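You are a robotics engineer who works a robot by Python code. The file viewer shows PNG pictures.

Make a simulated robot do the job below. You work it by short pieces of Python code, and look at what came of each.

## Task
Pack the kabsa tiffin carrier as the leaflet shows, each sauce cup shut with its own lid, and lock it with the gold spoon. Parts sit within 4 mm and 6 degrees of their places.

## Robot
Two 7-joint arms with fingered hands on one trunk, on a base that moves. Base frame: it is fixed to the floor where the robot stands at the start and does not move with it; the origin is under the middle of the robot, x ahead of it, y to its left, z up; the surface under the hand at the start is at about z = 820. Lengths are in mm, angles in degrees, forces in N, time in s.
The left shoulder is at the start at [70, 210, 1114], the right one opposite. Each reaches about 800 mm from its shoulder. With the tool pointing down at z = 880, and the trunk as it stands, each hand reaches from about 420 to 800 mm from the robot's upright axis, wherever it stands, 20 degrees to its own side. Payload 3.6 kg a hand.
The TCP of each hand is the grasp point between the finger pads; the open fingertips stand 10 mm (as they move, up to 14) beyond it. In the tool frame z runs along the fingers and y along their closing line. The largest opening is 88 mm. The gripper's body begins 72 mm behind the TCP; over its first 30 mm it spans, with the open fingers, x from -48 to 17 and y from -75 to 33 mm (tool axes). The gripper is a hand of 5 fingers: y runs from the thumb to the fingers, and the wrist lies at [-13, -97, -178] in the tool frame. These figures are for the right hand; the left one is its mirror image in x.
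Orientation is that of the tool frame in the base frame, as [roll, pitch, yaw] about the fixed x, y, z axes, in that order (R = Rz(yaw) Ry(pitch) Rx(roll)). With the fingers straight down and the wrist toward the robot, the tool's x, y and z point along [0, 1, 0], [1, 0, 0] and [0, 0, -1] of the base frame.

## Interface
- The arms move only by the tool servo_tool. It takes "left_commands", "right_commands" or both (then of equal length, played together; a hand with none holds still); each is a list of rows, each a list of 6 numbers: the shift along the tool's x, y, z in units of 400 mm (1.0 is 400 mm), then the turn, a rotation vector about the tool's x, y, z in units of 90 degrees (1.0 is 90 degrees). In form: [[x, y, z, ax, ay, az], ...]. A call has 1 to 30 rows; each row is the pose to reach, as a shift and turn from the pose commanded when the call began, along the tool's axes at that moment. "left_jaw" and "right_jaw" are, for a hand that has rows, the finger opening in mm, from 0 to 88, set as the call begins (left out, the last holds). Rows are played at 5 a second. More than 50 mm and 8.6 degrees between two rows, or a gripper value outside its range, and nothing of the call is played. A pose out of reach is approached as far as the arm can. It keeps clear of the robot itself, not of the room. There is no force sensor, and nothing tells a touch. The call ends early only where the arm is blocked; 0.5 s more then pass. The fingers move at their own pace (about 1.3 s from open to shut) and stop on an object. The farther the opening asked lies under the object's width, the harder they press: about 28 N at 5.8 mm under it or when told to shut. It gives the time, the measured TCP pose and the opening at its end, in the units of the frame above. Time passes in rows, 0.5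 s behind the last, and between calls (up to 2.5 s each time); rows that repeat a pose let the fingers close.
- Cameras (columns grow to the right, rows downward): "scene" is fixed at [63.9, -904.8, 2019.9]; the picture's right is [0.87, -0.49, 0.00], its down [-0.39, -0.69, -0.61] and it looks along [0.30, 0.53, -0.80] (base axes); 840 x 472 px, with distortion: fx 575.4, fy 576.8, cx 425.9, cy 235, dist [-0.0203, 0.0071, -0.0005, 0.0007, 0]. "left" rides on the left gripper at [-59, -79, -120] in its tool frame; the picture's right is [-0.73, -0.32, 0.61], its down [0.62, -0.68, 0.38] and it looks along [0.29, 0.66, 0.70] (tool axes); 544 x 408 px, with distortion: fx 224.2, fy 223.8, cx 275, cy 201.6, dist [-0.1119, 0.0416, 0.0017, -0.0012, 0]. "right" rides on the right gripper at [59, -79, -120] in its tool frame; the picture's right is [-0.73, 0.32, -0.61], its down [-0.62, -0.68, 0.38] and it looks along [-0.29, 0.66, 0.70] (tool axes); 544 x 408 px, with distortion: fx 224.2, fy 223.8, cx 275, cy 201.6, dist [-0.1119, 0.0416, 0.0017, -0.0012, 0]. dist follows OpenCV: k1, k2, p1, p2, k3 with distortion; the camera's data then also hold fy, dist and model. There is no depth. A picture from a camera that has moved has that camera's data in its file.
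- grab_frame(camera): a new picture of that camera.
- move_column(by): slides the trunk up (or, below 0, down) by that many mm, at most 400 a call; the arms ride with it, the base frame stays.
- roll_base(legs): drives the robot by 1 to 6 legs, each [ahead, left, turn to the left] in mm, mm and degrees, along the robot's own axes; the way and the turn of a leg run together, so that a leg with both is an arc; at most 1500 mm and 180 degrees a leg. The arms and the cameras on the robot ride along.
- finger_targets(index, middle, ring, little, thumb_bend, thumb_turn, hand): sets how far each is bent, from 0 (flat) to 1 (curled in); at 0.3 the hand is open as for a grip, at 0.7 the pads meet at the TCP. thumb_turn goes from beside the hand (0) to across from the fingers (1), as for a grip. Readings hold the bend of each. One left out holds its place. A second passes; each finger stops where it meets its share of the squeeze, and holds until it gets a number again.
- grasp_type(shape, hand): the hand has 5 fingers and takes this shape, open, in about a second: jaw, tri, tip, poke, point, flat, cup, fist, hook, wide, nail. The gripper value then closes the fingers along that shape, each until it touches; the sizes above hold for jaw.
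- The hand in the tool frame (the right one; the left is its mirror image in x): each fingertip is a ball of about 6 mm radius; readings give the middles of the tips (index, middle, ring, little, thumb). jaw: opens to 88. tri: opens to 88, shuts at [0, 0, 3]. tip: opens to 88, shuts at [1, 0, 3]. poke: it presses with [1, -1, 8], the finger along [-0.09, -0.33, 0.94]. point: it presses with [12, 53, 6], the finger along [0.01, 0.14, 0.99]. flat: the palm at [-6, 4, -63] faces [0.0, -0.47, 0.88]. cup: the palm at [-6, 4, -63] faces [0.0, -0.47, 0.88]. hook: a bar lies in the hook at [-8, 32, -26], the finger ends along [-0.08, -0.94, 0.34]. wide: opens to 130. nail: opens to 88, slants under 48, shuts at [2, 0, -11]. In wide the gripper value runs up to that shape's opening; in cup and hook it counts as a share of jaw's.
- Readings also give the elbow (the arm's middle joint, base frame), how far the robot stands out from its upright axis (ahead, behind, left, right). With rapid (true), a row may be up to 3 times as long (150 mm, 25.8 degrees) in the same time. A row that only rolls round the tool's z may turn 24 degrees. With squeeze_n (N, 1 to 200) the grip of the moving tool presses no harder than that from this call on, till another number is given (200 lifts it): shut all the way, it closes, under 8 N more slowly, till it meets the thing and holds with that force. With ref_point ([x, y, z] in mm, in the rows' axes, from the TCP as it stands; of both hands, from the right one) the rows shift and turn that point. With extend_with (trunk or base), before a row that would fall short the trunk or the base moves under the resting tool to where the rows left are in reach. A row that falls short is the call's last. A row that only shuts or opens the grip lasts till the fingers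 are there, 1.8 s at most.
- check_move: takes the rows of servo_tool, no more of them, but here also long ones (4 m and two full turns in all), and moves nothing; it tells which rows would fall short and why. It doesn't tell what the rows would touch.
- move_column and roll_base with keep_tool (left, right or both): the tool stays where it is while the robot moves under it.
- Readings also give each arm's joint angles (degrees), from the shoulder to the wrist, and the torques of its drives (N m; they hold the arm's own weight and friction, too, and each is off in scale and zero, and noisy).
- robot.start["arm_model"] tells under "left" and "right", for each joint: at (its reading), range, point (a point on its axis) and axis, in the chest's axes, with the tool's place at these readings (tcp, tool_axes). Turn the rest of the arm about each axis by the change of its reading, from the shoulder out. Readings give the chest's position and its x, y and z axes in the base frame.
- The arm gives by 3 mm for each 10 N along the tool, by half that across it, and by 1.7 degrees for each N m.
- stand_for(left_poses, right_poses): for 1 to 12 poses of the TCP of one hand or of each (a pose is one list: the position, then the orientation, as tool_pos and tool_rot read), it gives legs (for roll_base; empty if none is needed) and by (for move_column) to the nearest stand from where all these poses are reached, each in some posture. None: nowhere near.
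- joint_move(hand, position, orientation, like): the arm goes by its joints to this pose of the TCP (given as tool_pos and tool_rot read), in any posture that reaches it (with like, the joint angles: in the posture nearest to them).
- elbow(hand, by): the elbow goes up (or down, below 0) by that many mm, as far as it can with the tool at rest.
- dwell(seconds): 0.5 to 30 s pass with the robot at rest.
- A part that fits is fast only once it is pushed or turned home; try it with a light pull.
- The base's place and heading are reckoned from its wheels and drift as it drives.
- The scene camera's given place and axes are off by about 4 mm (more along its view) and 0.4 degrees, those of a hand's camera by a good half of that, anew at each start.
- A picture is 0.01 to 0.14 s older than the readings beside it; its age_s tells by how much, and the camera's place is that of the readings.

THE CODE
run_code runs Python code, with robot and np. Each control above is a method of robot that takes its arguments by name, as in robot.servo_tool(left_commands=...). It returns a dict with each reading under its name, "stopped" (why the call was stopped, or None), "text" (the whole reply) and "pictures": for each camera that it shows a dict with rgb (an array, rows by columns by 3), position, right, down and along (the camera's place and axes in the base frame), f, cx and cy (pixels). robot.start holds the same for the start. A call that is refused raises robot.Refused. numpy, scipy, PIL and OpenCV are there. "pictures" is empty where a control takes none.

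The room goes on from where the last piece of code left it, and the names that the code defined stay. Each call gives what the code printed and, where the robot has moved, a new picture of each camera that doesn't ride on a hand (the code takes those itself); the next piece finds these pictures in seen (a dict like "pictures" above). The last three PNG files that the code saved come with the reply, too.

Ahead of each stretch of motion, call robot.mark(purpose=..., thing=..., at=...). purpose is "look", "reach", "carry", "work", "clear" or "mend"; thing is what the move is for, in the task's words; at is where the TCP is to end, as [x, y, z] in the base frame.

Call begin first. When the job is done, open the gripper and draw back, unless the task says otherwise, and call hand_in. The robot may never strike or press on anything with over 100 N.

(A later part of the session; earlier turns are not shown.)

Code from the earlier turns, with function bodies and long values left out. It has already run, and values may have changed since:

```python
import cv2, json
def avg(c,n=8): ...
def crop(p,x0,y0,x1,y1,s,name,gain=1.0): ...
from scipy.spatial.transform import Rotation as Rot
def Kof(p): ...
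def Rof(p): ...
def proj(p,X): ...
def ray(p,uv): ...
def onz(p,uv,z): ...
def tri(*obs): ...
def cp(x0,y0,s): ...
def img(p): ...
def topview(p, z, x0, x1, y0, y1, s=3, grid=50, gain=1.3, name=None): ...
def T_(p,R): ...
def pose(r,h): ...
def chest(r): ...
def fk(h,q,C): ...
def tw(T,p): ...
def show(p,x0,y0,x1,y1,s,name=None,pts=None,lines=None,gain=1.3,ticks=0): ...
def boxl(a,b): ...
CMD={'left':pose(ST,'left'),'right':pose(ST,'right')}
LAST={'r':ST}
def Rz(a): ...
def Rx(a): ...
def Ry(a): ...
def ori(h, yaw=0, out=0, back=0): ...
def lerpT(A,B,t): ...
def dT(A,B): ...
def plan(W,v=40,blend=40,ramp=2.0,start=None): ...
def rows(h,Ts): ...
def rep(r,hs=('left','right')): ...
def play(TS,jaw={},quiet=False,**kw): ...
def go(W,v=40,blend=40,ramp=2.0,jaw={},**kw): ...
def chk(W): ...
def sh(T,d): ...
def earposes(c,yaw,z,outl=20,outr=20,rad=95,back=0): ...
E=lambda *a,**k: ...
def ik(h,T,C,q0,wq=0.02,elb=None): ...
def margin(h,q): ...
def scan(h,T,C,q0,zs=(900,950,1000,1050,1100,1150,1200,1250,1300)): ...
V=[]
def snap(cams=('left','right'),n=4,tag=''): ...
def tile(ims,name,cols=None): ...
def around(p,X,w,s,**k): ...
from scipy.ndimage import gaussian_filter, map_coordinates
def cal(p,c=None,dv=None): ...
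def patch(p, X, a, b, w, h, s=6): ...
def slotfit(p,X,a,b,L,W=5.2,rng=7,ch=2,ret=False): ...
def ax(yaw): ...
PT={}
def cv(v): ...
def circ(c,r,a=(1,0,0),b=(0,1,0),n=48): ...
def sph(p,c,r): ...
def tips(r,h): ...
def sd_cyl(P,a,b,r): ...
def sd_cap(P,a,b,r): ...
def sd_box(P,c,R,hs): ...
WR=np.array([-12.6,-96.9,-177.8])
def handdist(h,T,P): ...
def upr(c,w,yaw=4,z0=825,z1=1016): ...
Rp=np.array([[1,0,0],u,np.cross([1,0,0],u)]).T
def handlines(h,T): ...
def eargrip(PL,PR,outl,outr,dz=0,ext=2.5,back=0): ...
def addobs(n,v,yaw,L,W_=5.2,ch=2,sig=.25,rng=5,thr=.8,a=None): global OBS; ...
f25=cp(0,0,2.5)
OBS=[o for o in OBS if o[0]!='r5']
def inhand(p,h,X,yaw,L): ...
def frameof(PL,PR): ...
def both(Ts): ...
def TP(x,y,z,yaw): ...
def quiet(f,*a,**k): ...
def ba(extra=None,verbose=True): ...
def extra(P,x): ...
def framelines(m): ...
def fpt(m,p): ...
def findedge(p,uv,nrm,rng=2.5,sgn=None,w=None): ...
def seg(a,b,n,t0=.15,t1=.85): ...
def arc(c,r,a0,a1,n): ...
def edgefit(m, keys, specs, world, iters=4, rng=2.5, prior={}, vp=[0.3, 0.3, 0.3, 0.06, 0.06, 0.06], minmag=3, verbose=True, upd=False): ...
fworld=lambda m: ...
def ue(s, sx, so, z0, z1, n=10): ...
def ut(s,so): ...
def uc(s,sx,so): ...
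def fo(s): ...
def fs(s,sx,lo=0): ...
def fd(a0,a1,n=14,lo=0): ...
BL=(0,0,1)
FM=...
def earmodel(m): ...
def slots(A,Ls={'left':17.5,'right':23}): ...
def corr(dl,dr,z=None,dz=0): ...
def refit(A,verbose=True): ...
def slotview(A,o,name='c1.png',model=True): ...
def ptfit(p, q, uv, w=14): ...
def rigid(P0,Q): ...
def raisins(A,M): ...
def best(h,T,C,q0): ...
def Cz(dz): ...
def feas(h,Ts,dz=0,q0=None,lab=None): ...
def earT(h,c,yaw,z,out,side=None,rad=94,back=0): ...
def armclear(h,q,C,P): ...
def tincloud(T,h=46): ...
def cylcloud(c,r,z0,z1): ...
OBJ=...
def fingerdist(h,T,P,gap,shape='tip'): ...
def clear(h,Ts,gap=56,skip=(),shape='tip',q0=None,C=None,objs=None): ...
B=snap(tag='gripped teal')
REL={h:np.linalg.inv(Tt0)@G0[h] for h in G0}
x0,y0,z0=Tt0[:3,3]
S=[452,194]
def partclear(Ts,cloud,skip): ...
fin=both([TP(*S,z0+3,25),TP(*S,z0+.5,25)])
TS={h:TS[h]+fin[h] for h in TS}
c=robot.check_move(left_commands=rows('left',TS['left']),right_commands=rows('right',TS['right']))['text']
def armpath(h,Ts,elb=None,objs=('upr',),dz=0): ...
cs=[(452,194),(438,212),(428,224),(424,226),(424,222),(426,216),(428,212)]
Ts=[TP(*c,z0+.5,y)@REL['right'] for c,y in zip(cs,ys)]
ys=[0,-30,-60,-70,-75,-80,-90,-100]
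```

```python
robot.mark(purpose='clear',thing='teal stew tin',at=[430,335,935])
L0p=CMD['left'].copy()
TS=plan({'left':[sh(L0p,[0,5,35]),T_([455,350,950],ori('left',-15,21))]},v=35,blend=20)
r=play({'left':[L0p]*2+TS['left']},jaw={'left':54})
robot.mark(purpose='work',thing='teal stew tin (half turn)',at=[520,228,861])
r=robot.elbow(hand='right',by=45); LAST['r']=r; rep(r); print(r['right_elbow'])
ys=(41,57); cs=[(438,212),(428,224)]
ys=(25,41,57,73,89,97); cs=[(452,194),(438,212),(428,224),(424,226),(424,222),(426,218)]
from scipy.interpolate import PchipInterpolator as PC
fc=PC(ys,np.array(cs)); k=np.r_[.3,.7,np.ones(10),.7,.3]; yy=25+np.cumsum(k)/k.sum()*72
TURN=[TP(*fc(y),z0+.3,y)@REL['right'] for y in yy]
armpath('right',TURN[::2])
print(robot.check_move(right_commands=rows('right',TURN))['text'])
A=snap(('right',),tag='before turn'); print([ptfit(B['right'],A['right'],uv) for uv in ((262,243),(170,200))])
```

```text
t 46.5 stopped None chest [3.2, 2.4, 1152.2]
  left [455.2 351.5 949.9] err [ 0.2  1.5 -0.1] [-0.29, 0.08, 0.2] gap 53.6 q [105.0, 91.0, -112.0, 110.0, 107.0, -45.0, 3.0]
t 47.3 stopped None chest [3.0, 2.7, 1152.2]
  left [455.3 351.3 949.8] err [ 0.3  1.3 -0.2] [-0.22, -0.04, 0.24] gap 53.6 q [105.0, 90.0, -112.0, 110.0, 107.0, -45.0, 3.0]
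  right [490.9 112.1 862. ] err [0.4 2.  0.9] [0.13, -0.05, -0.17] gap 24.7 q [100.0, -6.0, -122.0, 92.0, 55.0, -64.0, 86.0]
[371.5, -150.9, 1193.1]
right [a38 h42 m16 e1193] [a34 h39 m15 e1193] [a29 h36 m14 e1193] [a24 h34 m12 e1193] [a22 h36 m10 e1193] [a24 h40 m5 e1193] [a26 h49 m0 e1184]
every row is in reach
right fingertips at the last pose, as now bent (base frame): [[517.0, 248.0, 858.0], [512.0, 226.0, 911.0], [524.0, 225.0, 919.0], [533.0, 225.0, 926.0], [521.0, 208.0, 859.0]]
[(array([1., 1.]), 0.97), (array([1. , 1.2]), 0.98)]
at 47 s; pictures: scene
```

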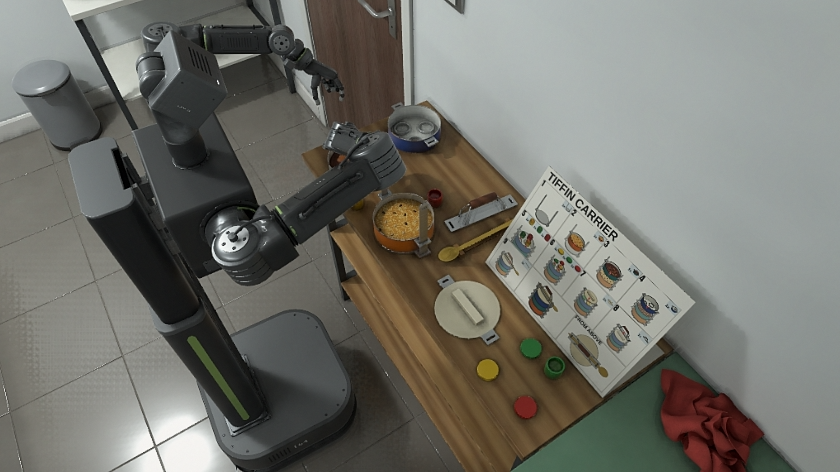

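```python
r=play({'right':TURN})
print(r['right_elbow'],armclear('right',r['right_joint angles'],chest(r),OBJ['upr']),r['right_fingertips'][::4])
A=snap(('left','right','scene'),tag='turned'); print([ptfit(B['right'],A['right'],uv) for uv in ((262,243),(170,200))])
Tn=TP(426,218,z0,97)
tile([show(cal(A[h]),0,0,544,408,1.7,pts=tw(Tn,[[0,92.2,0],[0,-92.2,0]]),lines=[tw(Tn,circ([0,0,1],77))]) for h in ('left','right')],'c1.png',2)
```

```text
STOPPED time: 51.2
left_tool_pos: [455.4, 350.0, 950.3]
left_tool_rot: [179.8, 21.0, 74.9]
left_finger_gap: 53.6
left_shape: tip
left_bend: [0.46, 0.93, 0.95, 0.96, 0.45, 1.0]
left_fingertips: [[-0.3, 32.6, 2.8], [6.9, -3.0, -40.4], [21.5, -5.9, -47.8], [30.9, -6.5, -52.4], [0.1, -34.1, 3.1]]
left_joint angles: [104.5, 90.4, -112.0, 109.9, 107.1, -44.5, 2.2]
left_joint torques: [3.67, -2.8, 8.79, 0.88, 0.59, 0.62, 0.15]
left_elbow: [98.3, 516.5, 1145.4]
right_tool_pos: [515.9, 220.6, 879.5]
right_tool_rot: [179.5, 15.7, 176.9]
right_finger_gap: 25.4
right_shape: tip
right_bend: [0.57, 1.0, 1.0, 1.0, 0.58, 1.0]
right_fingertips: [[-1.2, 20.5, 3.4], [-7.9, -1.4, -50.2], [-20.6, -4.6, -54.6], [-31.3, -4.8, -58.1], [-1.6, -20.6, 1.5]]
right_joint angles: [77.3, -6.3, -92.2, 66.9, 72.3, -44.5, -15.3]
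right_joint torques: [10.9, -2.55, 5.12, 2.1, 0.01, 0.8, -0.02]
right_elbow: [363.3, -149.0, 1086.3]
right joints allow a turn about the tool's z of: [90.0, -40.0]
trunk travel left (down, up): [-691.0, 249.0]
robot x, y, heading: [3.4, -2.1, -0.1]
stands out: [550.0, 267.0, 579.0, 267.0]
chest position: [3.4, 2.7, 1155.0]
chest axes: [[1.0, 0.0002, -0.0022], [-0.0002, 1.0, -0.0019], [0.0022, 0.0019, 1.0]]
stopped in row 14 (right hand): the arm was blocked; the commanded pose is now the measured one
Traceback (most recent call last):
  File "code40", line 2, in <module>
    r=play({'right':TURN})
  File "code7", line 63, in play
    raise RuntimeError('stopped')
RuntimeError: stopped
at 51 s; pictures: scene
```

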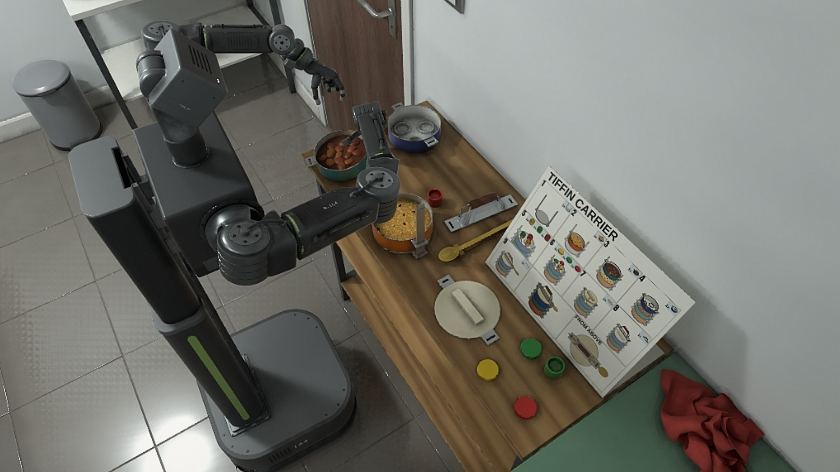

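```python
r=LAST['r']
print(r['right_elbow'],armclear('right',r['right_joint angles'],chest(r),OBJ['upr']))
A=snap(('left','right','scene'),tag='blocked'); print([ptfit(B['right'],A['right'],uv) for uv in ((262,243),(170,200))])
Tn=pose(r,'right')@np.linalg.inv(REL['right']); print(Tn[:3,3],Rot.from_matrix(Tn[:3,:3]).as_euler('xyz',degrees=True))
tile([show(cal(A[h]),0,0,544,408,1.7,pts=tw(Tn,[[0,92.2,0],[0,-92.2,0]]),lines=[tw(Tn,circ([0,0,1],77))]+framelines(FM)) for h in ('left','right')],'c1.png',2)
F,pts=fk('right',r['right_joint angles'],chest(r)); print(pts)
tile([around(cal(p),[466,-20,900],150,6,gain=1.6,lines=framelines(FM)+[pts[[3,5]]]) for p in (A['scene'],V[27])],'c2.png')
```

```text
[363.3, -149.0, 1086.3] 1.9288439344409056
[(array([ 0.2, -1.2]), 0.79), (array([ 5.8, -5. ]), 0.83)]
[423.8 225.9 877.1] [-0.7 -0.5 87. ]
[[  70.6 -139.2 1155.5]
 [  70.7 -207.2 1155.7]
 [ 159.9 -197.2 1135.6]
 [ 364.7 -144.8 1088.2]
 [ 417.5  -64.  1073.1]
 [ 471.8  125.4 1053.3]
 [ 485.6  158.  1011.3]]
at 51 s; pictures: c1.png, c2.png
```

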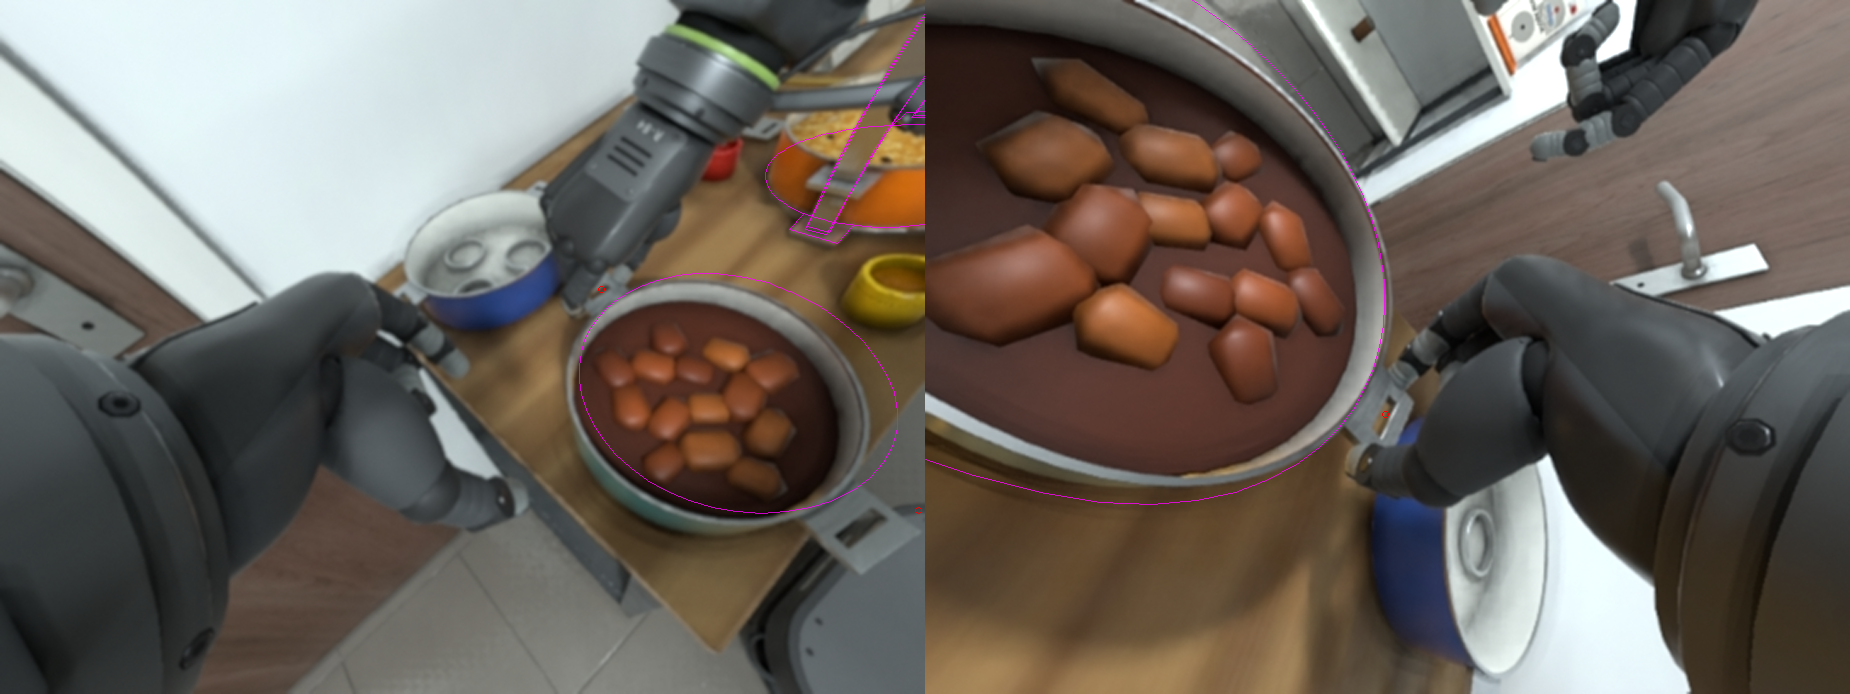

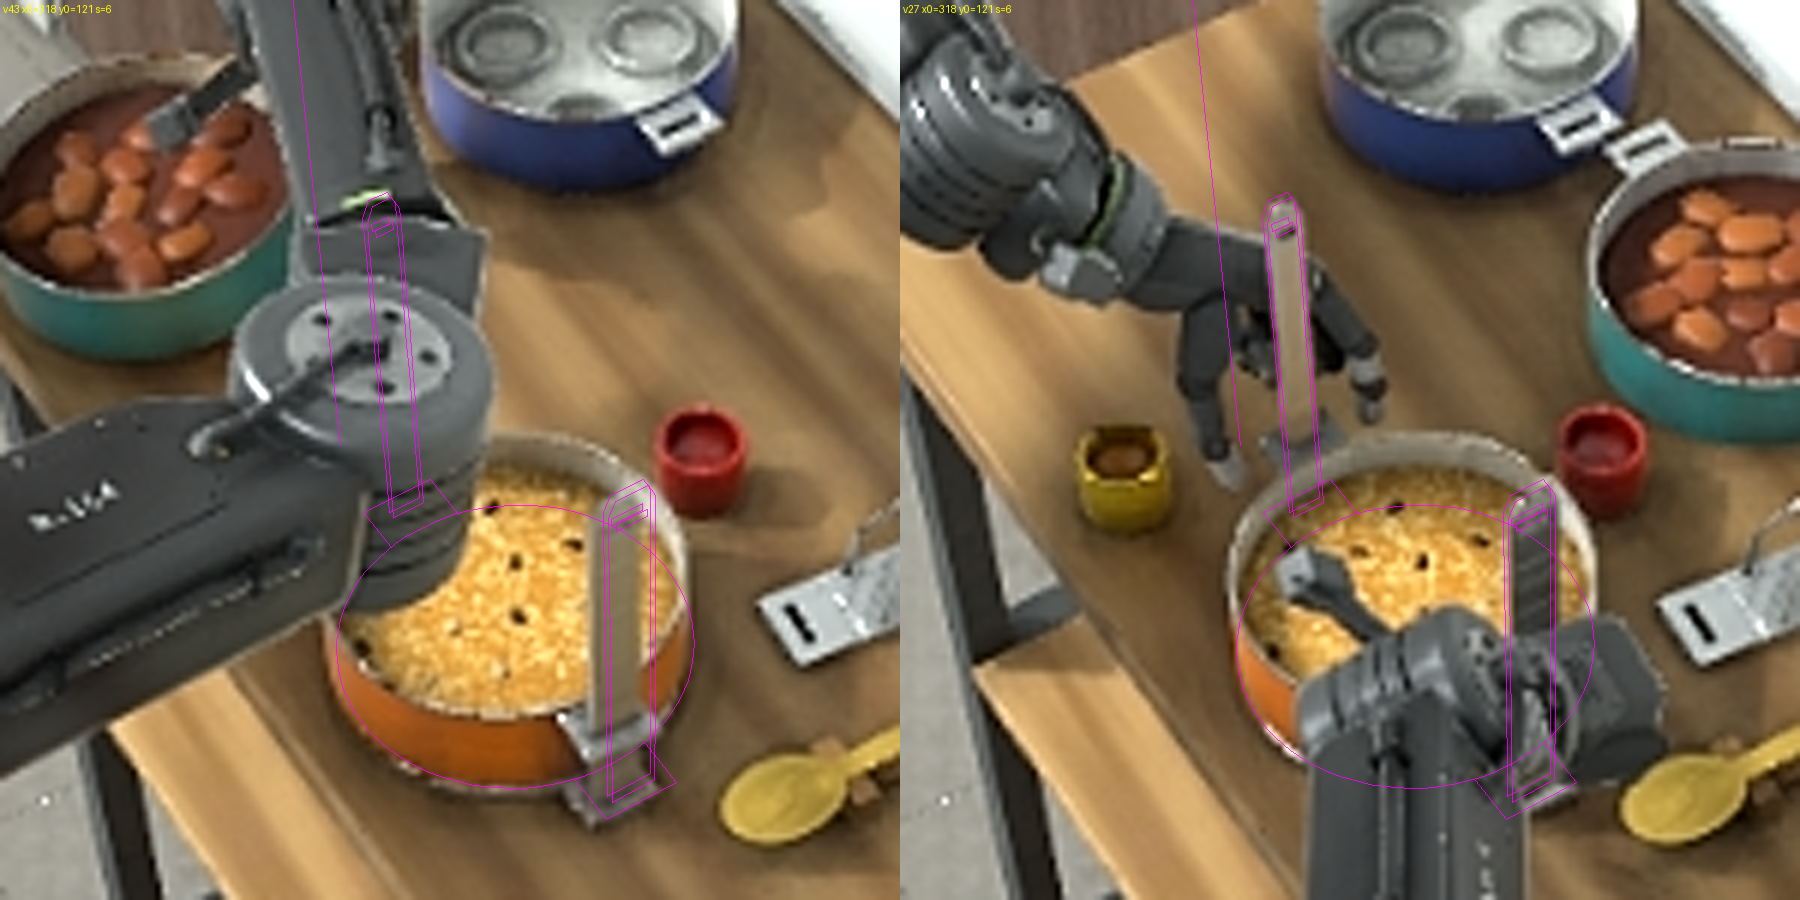

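```python
robot.mark(purpose='mend',thing='teal stew tin',at=[516,220,862])
r=robot.elbow(hand='right',by=110); LAST['r']=r; rep(r,['right']); print(r['right_elbow'],armclear('right',r['right_joint angles'],chest(r),OBJ['upr']))
yawn=87.0
Tg=T_([517.0,220.6,861.6],ori('right',yawn,-15))
if r['right_elbow'][2]>1170:
    r=play({'right':[lerpT(CMD['right'],Tg,t) for t in (.3,.7,1)]}); print(r['right_elbow'],armclear('right',r['right_joint angles'],chest(r),OBJ['upr']))
A=snap(('left','right','scene'),tag='flat again'); print([ptfit(B['right'],A['right'],uv) for uv in ((262,243),(170,200))])
Tn=pose(r,'right')@np.linalg.inv(REL['right']); print(Tn[:3,3],Rot.from_matrix(Tn[:3,:3]).as_euler('xyz',degrees=True))
tile([show(cal(A[h]),0,0,544,408,1.7,pts=tw(Tn,[[0,92.2,0],[0,-92.2,0]]),lines=[tw(Tn,circ([0,0,1],77))]+framelines(FM)) for h in ('left','right')],'c1.png',2)
```

```text
t 52.4 stopped None chest [2.2, 3.8, 1157.2]
  right [516.  221.2 876.6] err [ 0.1  0.6 -2.9] [0.01, 0.1, -0.2] gap 25.4 q [101.0, -15.0, -129.0, 67.0, 116.0, -18.0, -19.0]
[355.7, -107.1, 1194.9] 35.33008647997441
t 53.4 stopped None chest [2.6, 2.4, 1156.8]
  right [515.9 221.1 860.3] err [-1.1  0.5 -1.3] [-0.02, -0.3, -0.2] gap 25.3 q [97.0, -15.0, -127.0, 64.0, 111.0, -20.0, -18.0]
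[360.9, -108.1, 1173.8] 21.02891899694623
[(array([ 1.6, -0.2]), 0.86), (array([ 6., -6.]), 0.79)]
[423.8 226.8 858.5] [-0.3  0.  86.8]
at 53 s; pictures: scene, c1.png
```

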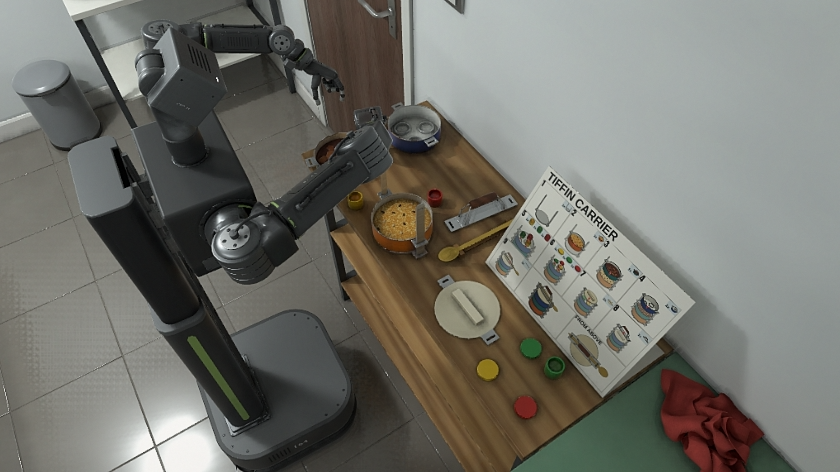

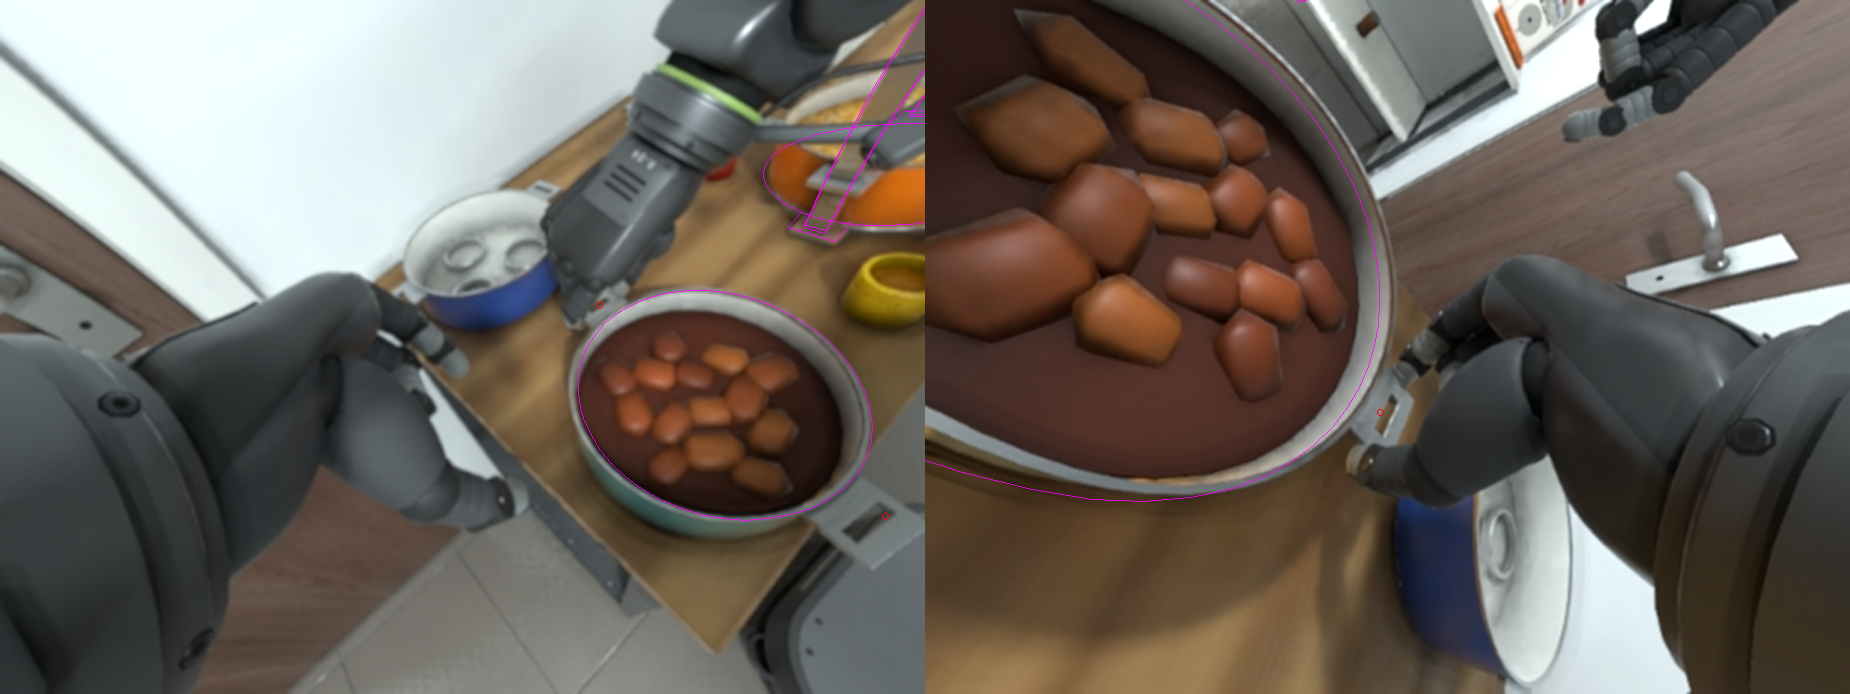

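```python
def tinfit(m,views,z=None,verbose=1,short=1,extra=[],rng=4):
    # rim's outer edge where the background contrasts + ear edges; model frame: +y to the short slot if short=1
    sp=[]
    for v,items in views.items():
        for it in items:
            if it[0]=='rim': sp.append((v,(lambda a0,a1:lambda m:arc([0,0,1.],m['R'],a0,a1,12))(it[1],it[2]),BL,.3))
            if it[0]=='ear':
                s=it[1]; L=(17.5 if s==short else 23)/2
                sp+= [(v,(lambda s:lambda m:seg([-17,s*103,1],[17,s*103,1],6))(s),BL,.3)]
                sp+= [(v,(lambda s,k,L:lambda m:seg([-L,s*92.15+k*2.6,0],[L,s*92.15+k*2.6,0],5))(s,k,L),BL,.3) for k in (-1,1)]
    return edgefit(m,['x','y','yaw'],sp,earmodel,rng=rng,vp=[.01]*6,verbose=verbose)[0]
pl,pr=cal(A['left']),cal(A['right'])
uvA,sc,XA=slotfit(pl,tw(Tn,[0,92.2,1])[0],*ax(87),23,rng=8); print(sc,XA)
uvB,sc,XB=slotfit(pr,tw(Tn,[0,-92.2,1])[0],*ax(87),17.5,rng=8); print(sc,XB,np.linalg.norm(XA-XB))
uvB2,sc,XB2=slotfit(pl,XB,*ax(87),17.5,rng=8); print(sc,XB2)
XA[2]=XB[2]=859.5
Tteal=frameof(XB,XA); print(Tteal[:3,3],Rot.from_matrix(Tteal[:3,:3]).as_euler('xyz',degrees=True))
OBJ['teal']=tincloud(Tteal,40)
pre=eargrip(XB,XA,20,22,dz=35,ext=2.5)
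Rs=T_([425,95,1020],ori('right',-10,22))
W={'right':[sh(CMD['right'],[0,0,125]),T_([470,130,1035],ori('right',35,8)),Rs,Rs],
   'left':[CMD['left'],T_([490,330,955],ori('left',-45,20)),sh(pre['left'],[0,15,40]),pre['left']]}
TS=plan(W,v=42,blend=45); print(len(TS['left']))
TS={h:[CMD[h]]+TS[h] for h in TS}
for h in TS: clear(h,TS[h],gap=50)
armpath('right',TS['right'][::2],elb=1100)
print(robot.check_move(left_commands=rows('left',TS['left']),right_commands=rows('right',TS['right']))['text'])
def handcloud(h,T):
    m=[-1,1,1] if h=='left' else [1,1,1]
    P=np.concatenate([seg(b[0],b[1],5,0,1)[0] for b in boxl([-33,-48,-17],[33,48,17])])@Rp.T+[-15,-14,-90]
    P=np.r_[P,[[0,35,8],[0,-35,8],[10,45,-30],[-40,40,-35],[0,-50,-20]],circ([63,-87,-128],22,n=8),circ([63,-87,-128],22,(0,1,0),(0,0,1),8),circ(WR,58,n=12),circ(WR,58,(0,1,0),(0,0,1),12),circ(WR,58,(1,0,0),(0,0,1),12)]
    return tw(T,P*m)
def handhand(TS): print([round(min(handdist('left',a,handcloud('right',b)).values())) for a,b in zip(TS['left'],TS['right'])])
handhand(TS)
```

```text
0.9442529678344727 [334.5 239.8 859.1]
0.9221563339233398 [518.1 222.8 860. ] 184.41717813991076
0.6506986021995544 [517.1 222.4 860. ]
[426.3 231.3 859.5] [  0.    0.  -95.3]
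20
right 6:index/teal 7:index/teal . . . . . . . . . . . . . . . . 23:curl/upr 20:curl/upr 20:curl/upr
left . . . . . . . . . . . . . . . . . . . . .
right [a-5 h45 m15 e1100] [a20 h59 m16 e1100] [a55 h111 m17 e1100] [a51 h114 m13 e1100] [a53 h107 m8 e1100] [a59 h103 m2 e1100] [a80 h89 m0 e1118] [a104 h67 m0 e1142] [a136 h47 m0 e1180] [a161 h35 m0 e1225] [a162 h35 m0 e1232]
every row is in reach
left fingertips at the last pose, as now bent (base frame): [[518.0, 191.0, 892.0], [542.0, 224.0, 929.0], [558.0, 226.0, 931.0], [569.0, 226.0, 933.0], [524.0, 257.0, 891.0]]
right fingertips at the last pose, as now bent (base frame): [[444.0, 92.0, 1015.0], [418.0, 71.0, 1062.0], [413.0, 57.0, 1061.0], [410.0, 47.0, 1061.0], [403.0, 98.0, 1015.0]]
[111, 105, 92, 89, 87, 94, 101, 109, 118, 128, 139, 149, 150, 146, 141, 138, 134, 131, 127, 121, 121]
at 53 s; pictures: scene
```

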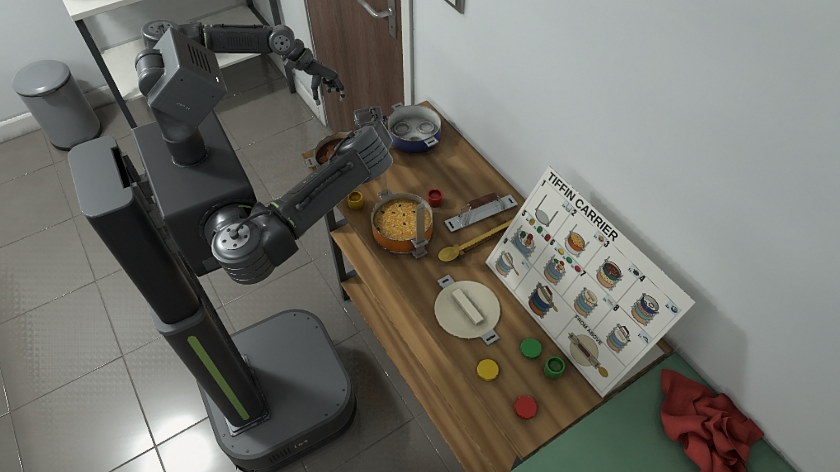

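```python
Rs=T_([428,120,1010],ori('right',-8,22))
W={'right':[sh(CMD['right'],[0,0,125]),T_([470,140,1030],ori('right',35,8)),Rs,Rs],
   'left':[CMD['left'],T_([490,330,955],ori('left',-45,20)),sh(pre['left'],[0,15,40]),pre['left']]}
TS=plan(W,v=45,blend=45,ramp=1.5); TS={h:[CMD[h]]*2+TS[h] for h in TS}
gl=eargrip(XB,XA,20,22,dz=1.3,ext=2.5)['left']
c=robot.check_move(left_commands=rows('left',TS['left']+[gl]),right_commands=rows('right',TS['right']+[Rs]))['text']; print(c[:200])
if 'every row' in c:
    robot.mark(purpose='reach',thing='teal stew tin',at=gl[:3,3].tolist())
    r=play(TS,jaw={'right':52,'left':50}); print(r['right_elbow'],r['left_elbow'])
    A=snap(('left','right','scene'),tag='pre teal 2')
    tile([show(cal(A[h]),0,0,544,408,1.7,pts=[XA,XB],lines=[tw(Tteal,circ([0,0,1],77))]+framelines(FM)) for h in ('left','right')],'c1.png',2)
```

```text
every row is in reach
left fingertips at the last pose, as now bent (base frame): [[518.0, 191.0, 858.0], [542.0, 224.0, 896.0], [558.0, 225.0, 898.0], [569.0, 225.0, 899.0], [524.0, 257.0, 858.0]]
ri
t 58.9 stopped None chest [4.2, 0.7, 1154.6]
  right [ 427.3  119.6 1009. ] err [-0.7 -0.4 -1. ] [-0.12, -0.17, 0.03] gap 53.4 q [114.0, 6.0, -106.0, 117.0, 61.0, -71.0, 136.0]
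  left [521.5 222.3 894.9] err [ 0.9 -0.3  0.4] [-0.07, 0.21, -0.29] gap 50.5 q [97.0, 35.0, -126.0, 60.0, 153.0, -80.0, -84.0]
[355.9, -213.1, 1271.5] [333.2, 368.7, 1167.5]
at 59 s; pictures: scene, c1.png
```

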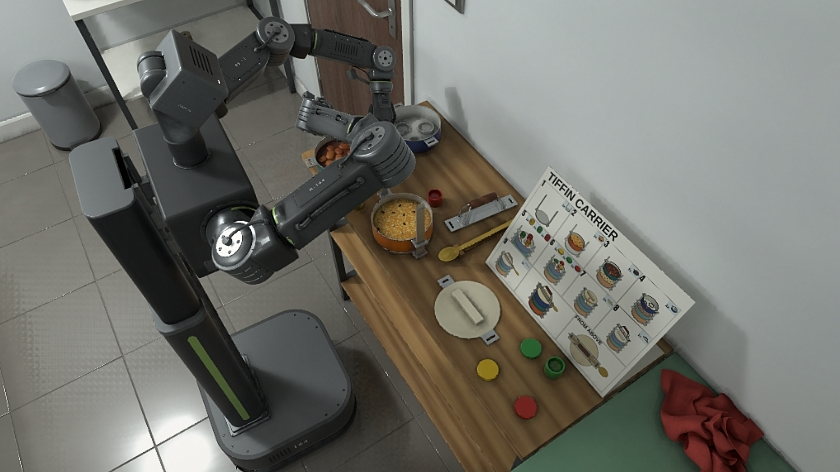

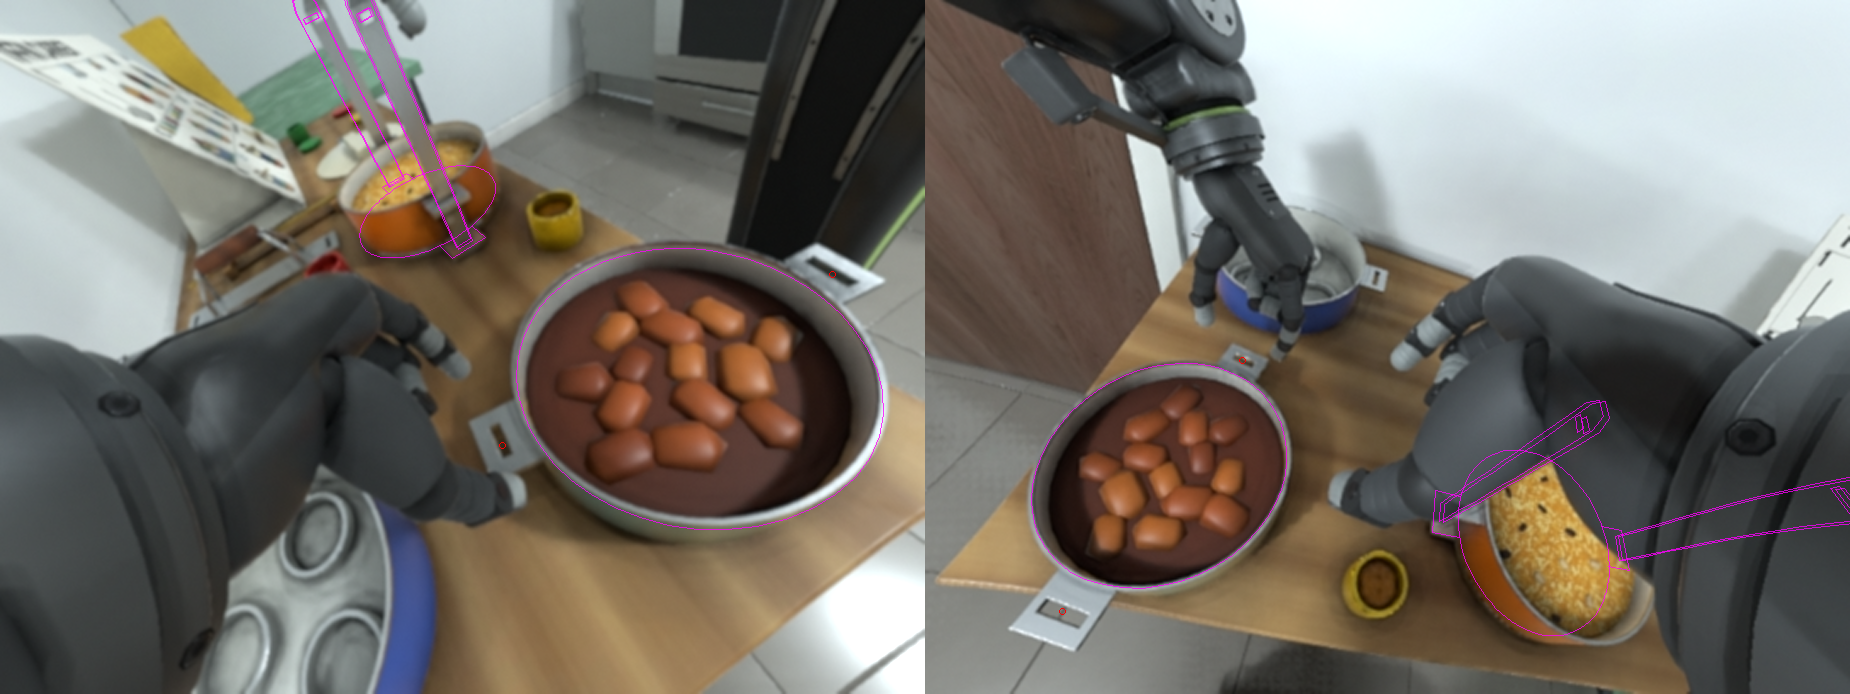

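```python
def ringfit(p,X,ri,ro,w=(1,1,0),rng=6,half=False):
    s=5; im,I,J=patch(p,X,[1,0,0],[0,1,0],ro+2+rng,ro+2+rng,s); g=(im@np.array(w,np.float32)).astype(np.float32)
    n=int((ro+2)*s); i=np.arange(-n,n+1)/s; rr=np.hypot(*np.meshgrid(i,i,indexing='ij'))
    px=np.linalg.norm(np.array(X)-p['position'])/p['f']
    t=gaussian_filter(((rr>ri)&(rr<ro)).astype(np.float32),px*s*.8); mask=((rr>ri-3.5)&(rr<(ri+ro)/2+.6)).astype(np.float32)
    M=cv2.matchTemplate(g,t,cv2.TM_CCOEFF_NORMED,mask=mask); M[~np.isfinite(M)]=0; k=np.unravel_index(M.argmax(),M.shape)
    Y=np.array(X,float)+[I[0,0]+(k[0]+n)/s,J[0,0]+(k[1]+n)/s,0]
    return proj(p,Y)[0],float(M.max()),Y
a,b=A['left']['id'],A['right']['id']
PT['tB2']=XB.copy(); PT['tA2']=XA.copy()
for v in (a,b): addobs('tB2',v,85,17.5); addobs('tA2',v,85,23)
addobs('bR',b,4,23); print()
PT['ycup']=np.array([393,71,853.]); ims=[]
for v in (1,4,15,18,20,25,b,a,0,17,43):
    uv,sc,Y=ringfit(cv(v),PT['ycup'],14.6,19); print(v,round(sc,2),Y)
    ims.append(topview(cv(v),853,363,423,41,101,6,grid=10))
tile(ims,'c1.png',4)
```

```text
tB2 v47 0.99 [-0.6 -3.   0. ] ; tA2 v47 0.93 [-1.  -2.2  0. ] ; tB2 v48 0.93 [-0.6 -1.3  0. ] ; tA2 v48 0.88 [-0.7  0.5  0. ] ; bR v48 0.98 [-0.5  0.4  0. ] ; 
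1 0.61 [392.8  71.6 853. ]
4 0.65 [390.8  71.8 853. ]
15 0.7 [392.   70.2 853. ]
18 0.68 [392.4  70.2 853. ]
20 0.68 [392.6  70.  853. ]
25 0.46 [394.4  69.8 853. ]
48 0.66 [391.6  71.4 853. ]
47 0.87 [393.  71. 853.]
0 0.71 [392.8  70.2 853. ]
17 0.62 [392.4  70.  853. ]
43 0.35 [399.   66.2 853. ]
at 59 s; pictures: c1.png
```

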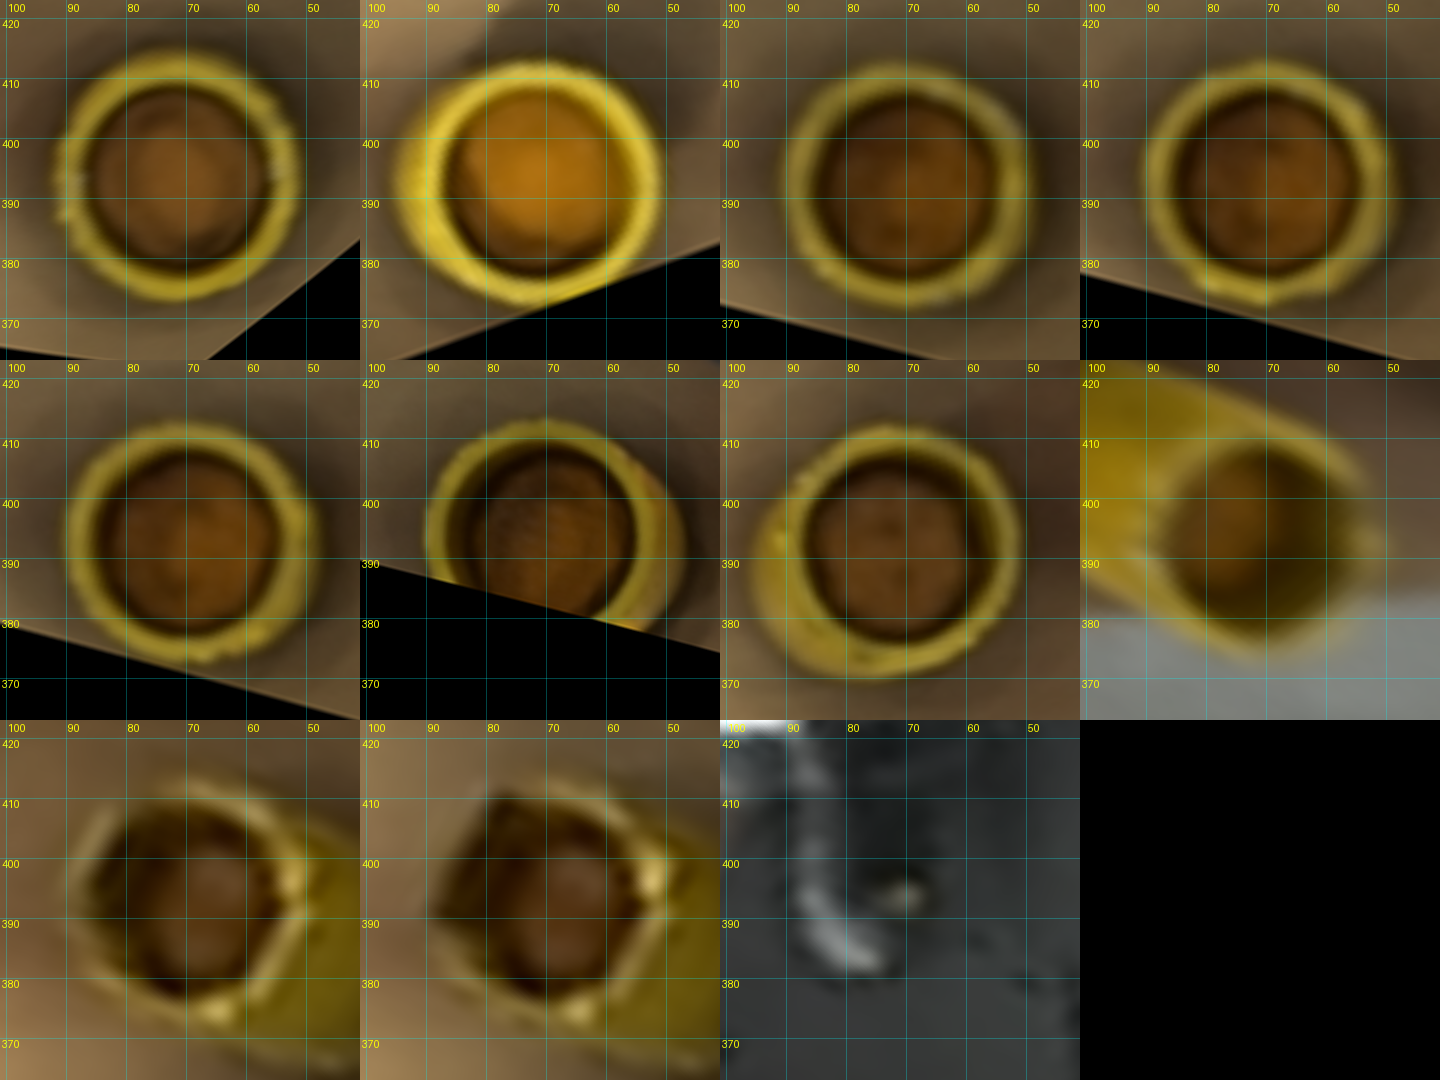

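```python
for v in (1,4,15,18,20,b,a,0):
    uv,sc,Y=ringfit(cv(v),PT['ycup'],15.7,20); OBS.append(('ycup',v,uv,.35))
extra0=extra
def extra(P,x):
    e=extra0(P,x)
    for k in ('tA2','tB2'): e.append((P[k][2]-P['tL'][2])/.2)
    e.append((np.linalg.norm(P['tA2']-P['tB2'])-np.linalg.norm(P['oL']-P['oR']))/.15)
    return e
ba(extra)
gl=sh(eargrip(PT['tB2'],PT['tA2'],20,22,dz=1.3,ext=2.5)['left'],[-.5,0,0]); print(gl[:3,3])
r=go({'left':[gl]},v=14)
A=snap(('left',),tag='at teal 2')
r=play({'left':[CMD['left']]},jaw={'left':0},squeeze_n=16); print(r['left_fingertips'][::4])
B=snap(tag='gripped teal 2')
tile([around(cal(X['left']),pose(r,'left')[:3,3],130,5,gain=1.5) for X in (A,B)]+[around(cal(B['right']),pose(r,'left')[:3,3],65,10,gain=1.5)],'c1.png')
```

```text
scene [-1.22, 2.73, 2.7, -0.18, 0.08, 0.01] +- [2.34, 2.61, 2.29, 0.1, 0.09, 0.08]
left [1.79, -1.11, -1.26, 0.04, -0.06, -0.35] +- [0.52, 0.62, 0.72, 0.08, 0.08, 0.07]
right [-0.4, 1.59, 4.03, -0.09, -0.14, -0.07] +- [0.57, 0.6, 0.68, 0.08, 0.07, 0.07]
bL [654.7 325.5 863.8] | bR [668.  141.5 863.8] | cL [ 478.4 -261.9  823.1] | cR [ 491.  -446.1  823.1] | hF [ 764.1 -127.   823.8] | hN [ 579.7 -120.1  824. ] | oL [474.8 305.5 866. ] | oR [482.2 121.1 866. ] | tA2 [333.5 239.2 860. ] | tB2 [517.2 220.9 859.9] | tL [689.7 116.7 860. ] | tR [701.7 -67.3 859.9] | ycup [391.7  70.2 851.8] | 
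v 0 rms 0.16 [] [0.0, 0.0, 0.0, 0.0, 0.0, 0.0]
v 1 rms 0.33 [] [0.08, -0.28, -0.0, 0.14, 0.03, -0.03]
v 2 rms 0.14 [] [0.11, 0.26, 0.02, -0.08, 0.02, -0.07]
v 3 rms 0.24 [] [0.2, -0.23, 0.24, 0.04, 0.05, 0.01]
v 4 rms 0.33 [('r3', [0.7, 0.5])] [0.11, 0.34, 0.04, -0.09, -0.02, -0.08]
v 5 rms 0.17 [] [-0.04, -0.01, -0.0, 0.01, -0.04, 0.01]
v 6 rms 0.23 [] [-0.18, -0.05, 0.06, -0.01, -0.04, 0.01]
v 7 rms 0.23 [] [0.01, -0.33, -0.51, 0.06, 0.04, 0.2]
v 9 rms 0.28 [] [0.31, 0.39, 0.02, -0.08, -0.03, -0.06]
v 10 rms 0.32 [] [-0.21, -0.06, -0.01, 0.0, -0.03, 0.04]
v 13 rms 0.21 [] [0.08, 0.24, -0.03, -0.07, 0.04, -0.02]
v 14 rms 0.19 [] [-0.39, -0.03, 0.09, -0.0, -0.16, -0.02]
v 15 rms 0.38 [] [-0.16, -0.22, 0.2, 0.15, -0.05, 0.04]
v 16 rms 0.07 [] [-0.02, -0.06, 0.08, 0.05, -0.03, -0.01]
v 17 rms 0.14 [] [0.0, 0.0, 0.0, 0.0, 0.0, 0.0]
v 18 rms 0.13 [] [-0.02, 0.1, -0.08, -0.05, -0.0, 0.01]
v 20 rms 0.30 [] [-0.21, 0.2, -0.16, -0.09, -0.05, 0.04]
v 28 rms 0.24 [] [-0.15, -0.33, -0.29, 0.06, 0.02, -0.14]
v 29 rms 0.09 [] [0.29, -0.02, 0.03, -0.0, 0.08, -0.01]
v 47 rms 0.12 [] [0.13, 0.13, 0.03, -0.03, 0.03, 0.07]
v 48 rms 0.16 [] [0.05, -0.02, 0.24, 0.04, 0.04, -0.01]
[519.2 220.7 861.2]
t 60.6 stopped None chest [4.2, 0.3, 1157.5]
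  left [520.5 221.4 862.2] err [1.3 0.7 1. ] [-0.18, 0.12, -0.36] gap 50.5 q [90.0, 35.0, -120.0, 56.0, 149.0, -79.0, -85.0]
t 62.4 stopped None chest [4.5, 0.4, 1157.5]
  left [520.7 221.3 861.9] err [1.5 0.6 0.7] [-0.2, -0.08, -0.26] gap 28.5 q [90.0, 35.0, -120.0, 57.0, 149.0, -79.0, -85.0]
[[-2.0, 20.0, 2.9], [-0.6, -19.9, 1.5]]
at 62 s; pictures: scene, c1.png
```

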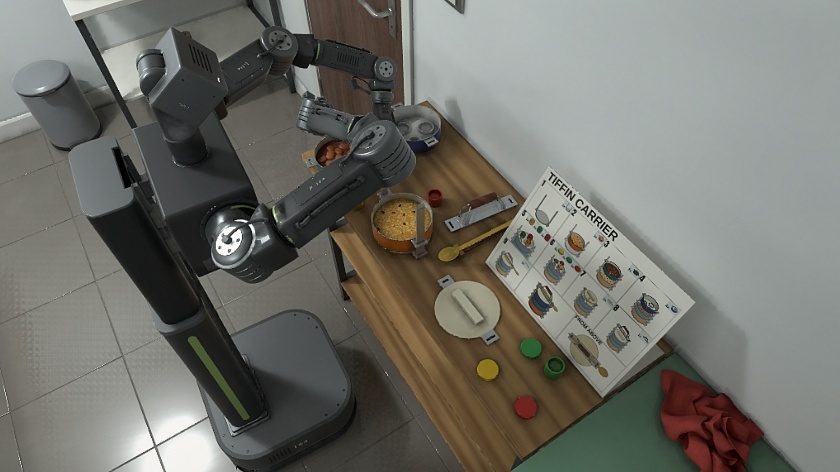

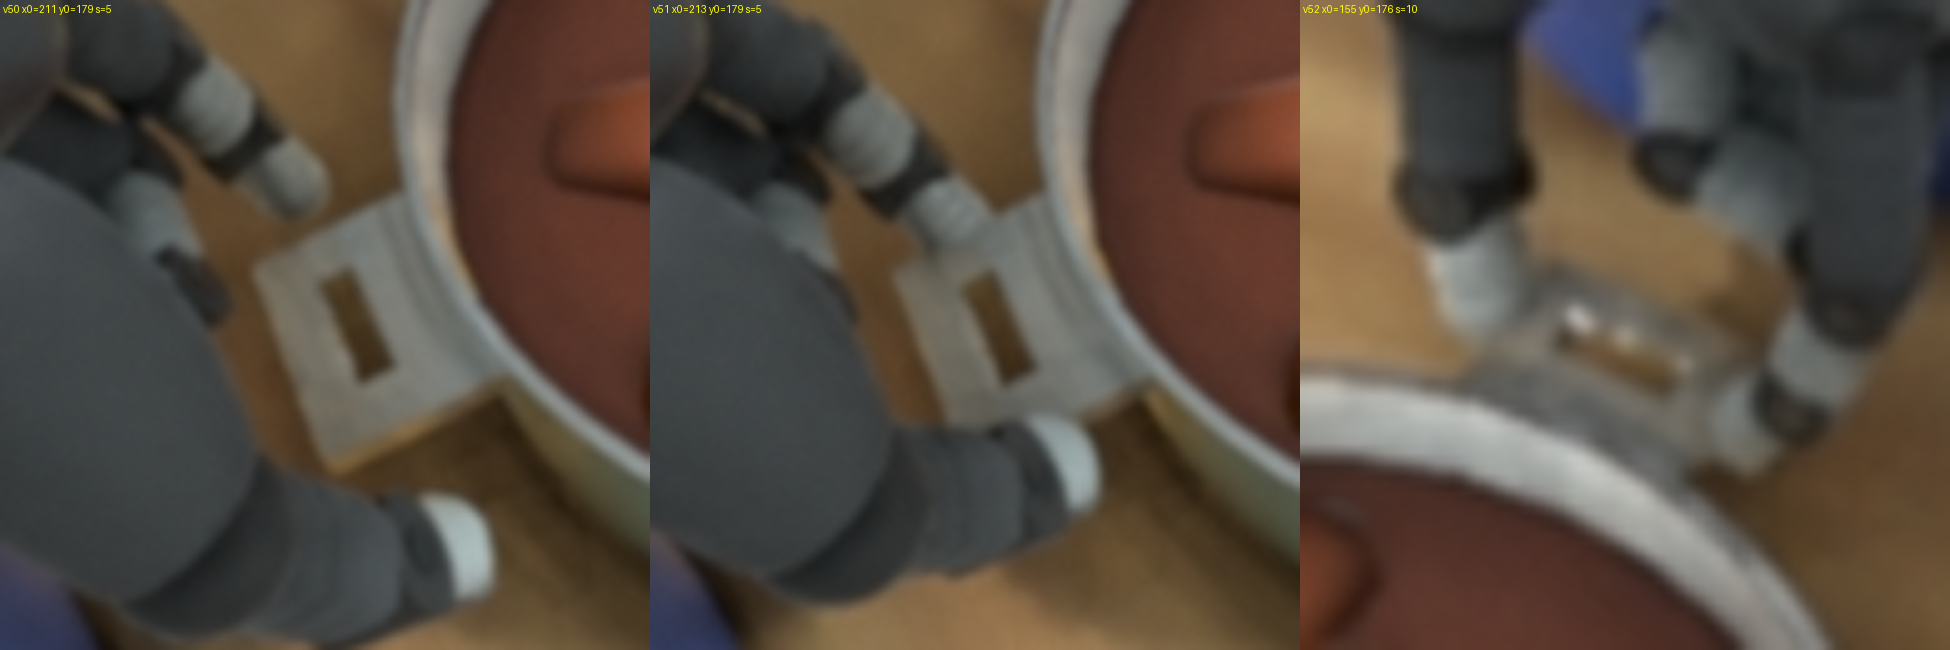

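```python
FM0=dict(FM)
FM.update(x=461.5,y=-71,yaw=2.2)
ps=cv(49); 
tile([around(ps,[466,-70,920],110,8,gain=1.6,lines=framelines(FM)),around(cv(47),[460,-40,930],176,5,gain=1.6,lines=framelines(FM))],'c1.png')
```

```text
at 62 s; pictures: c1.png
```

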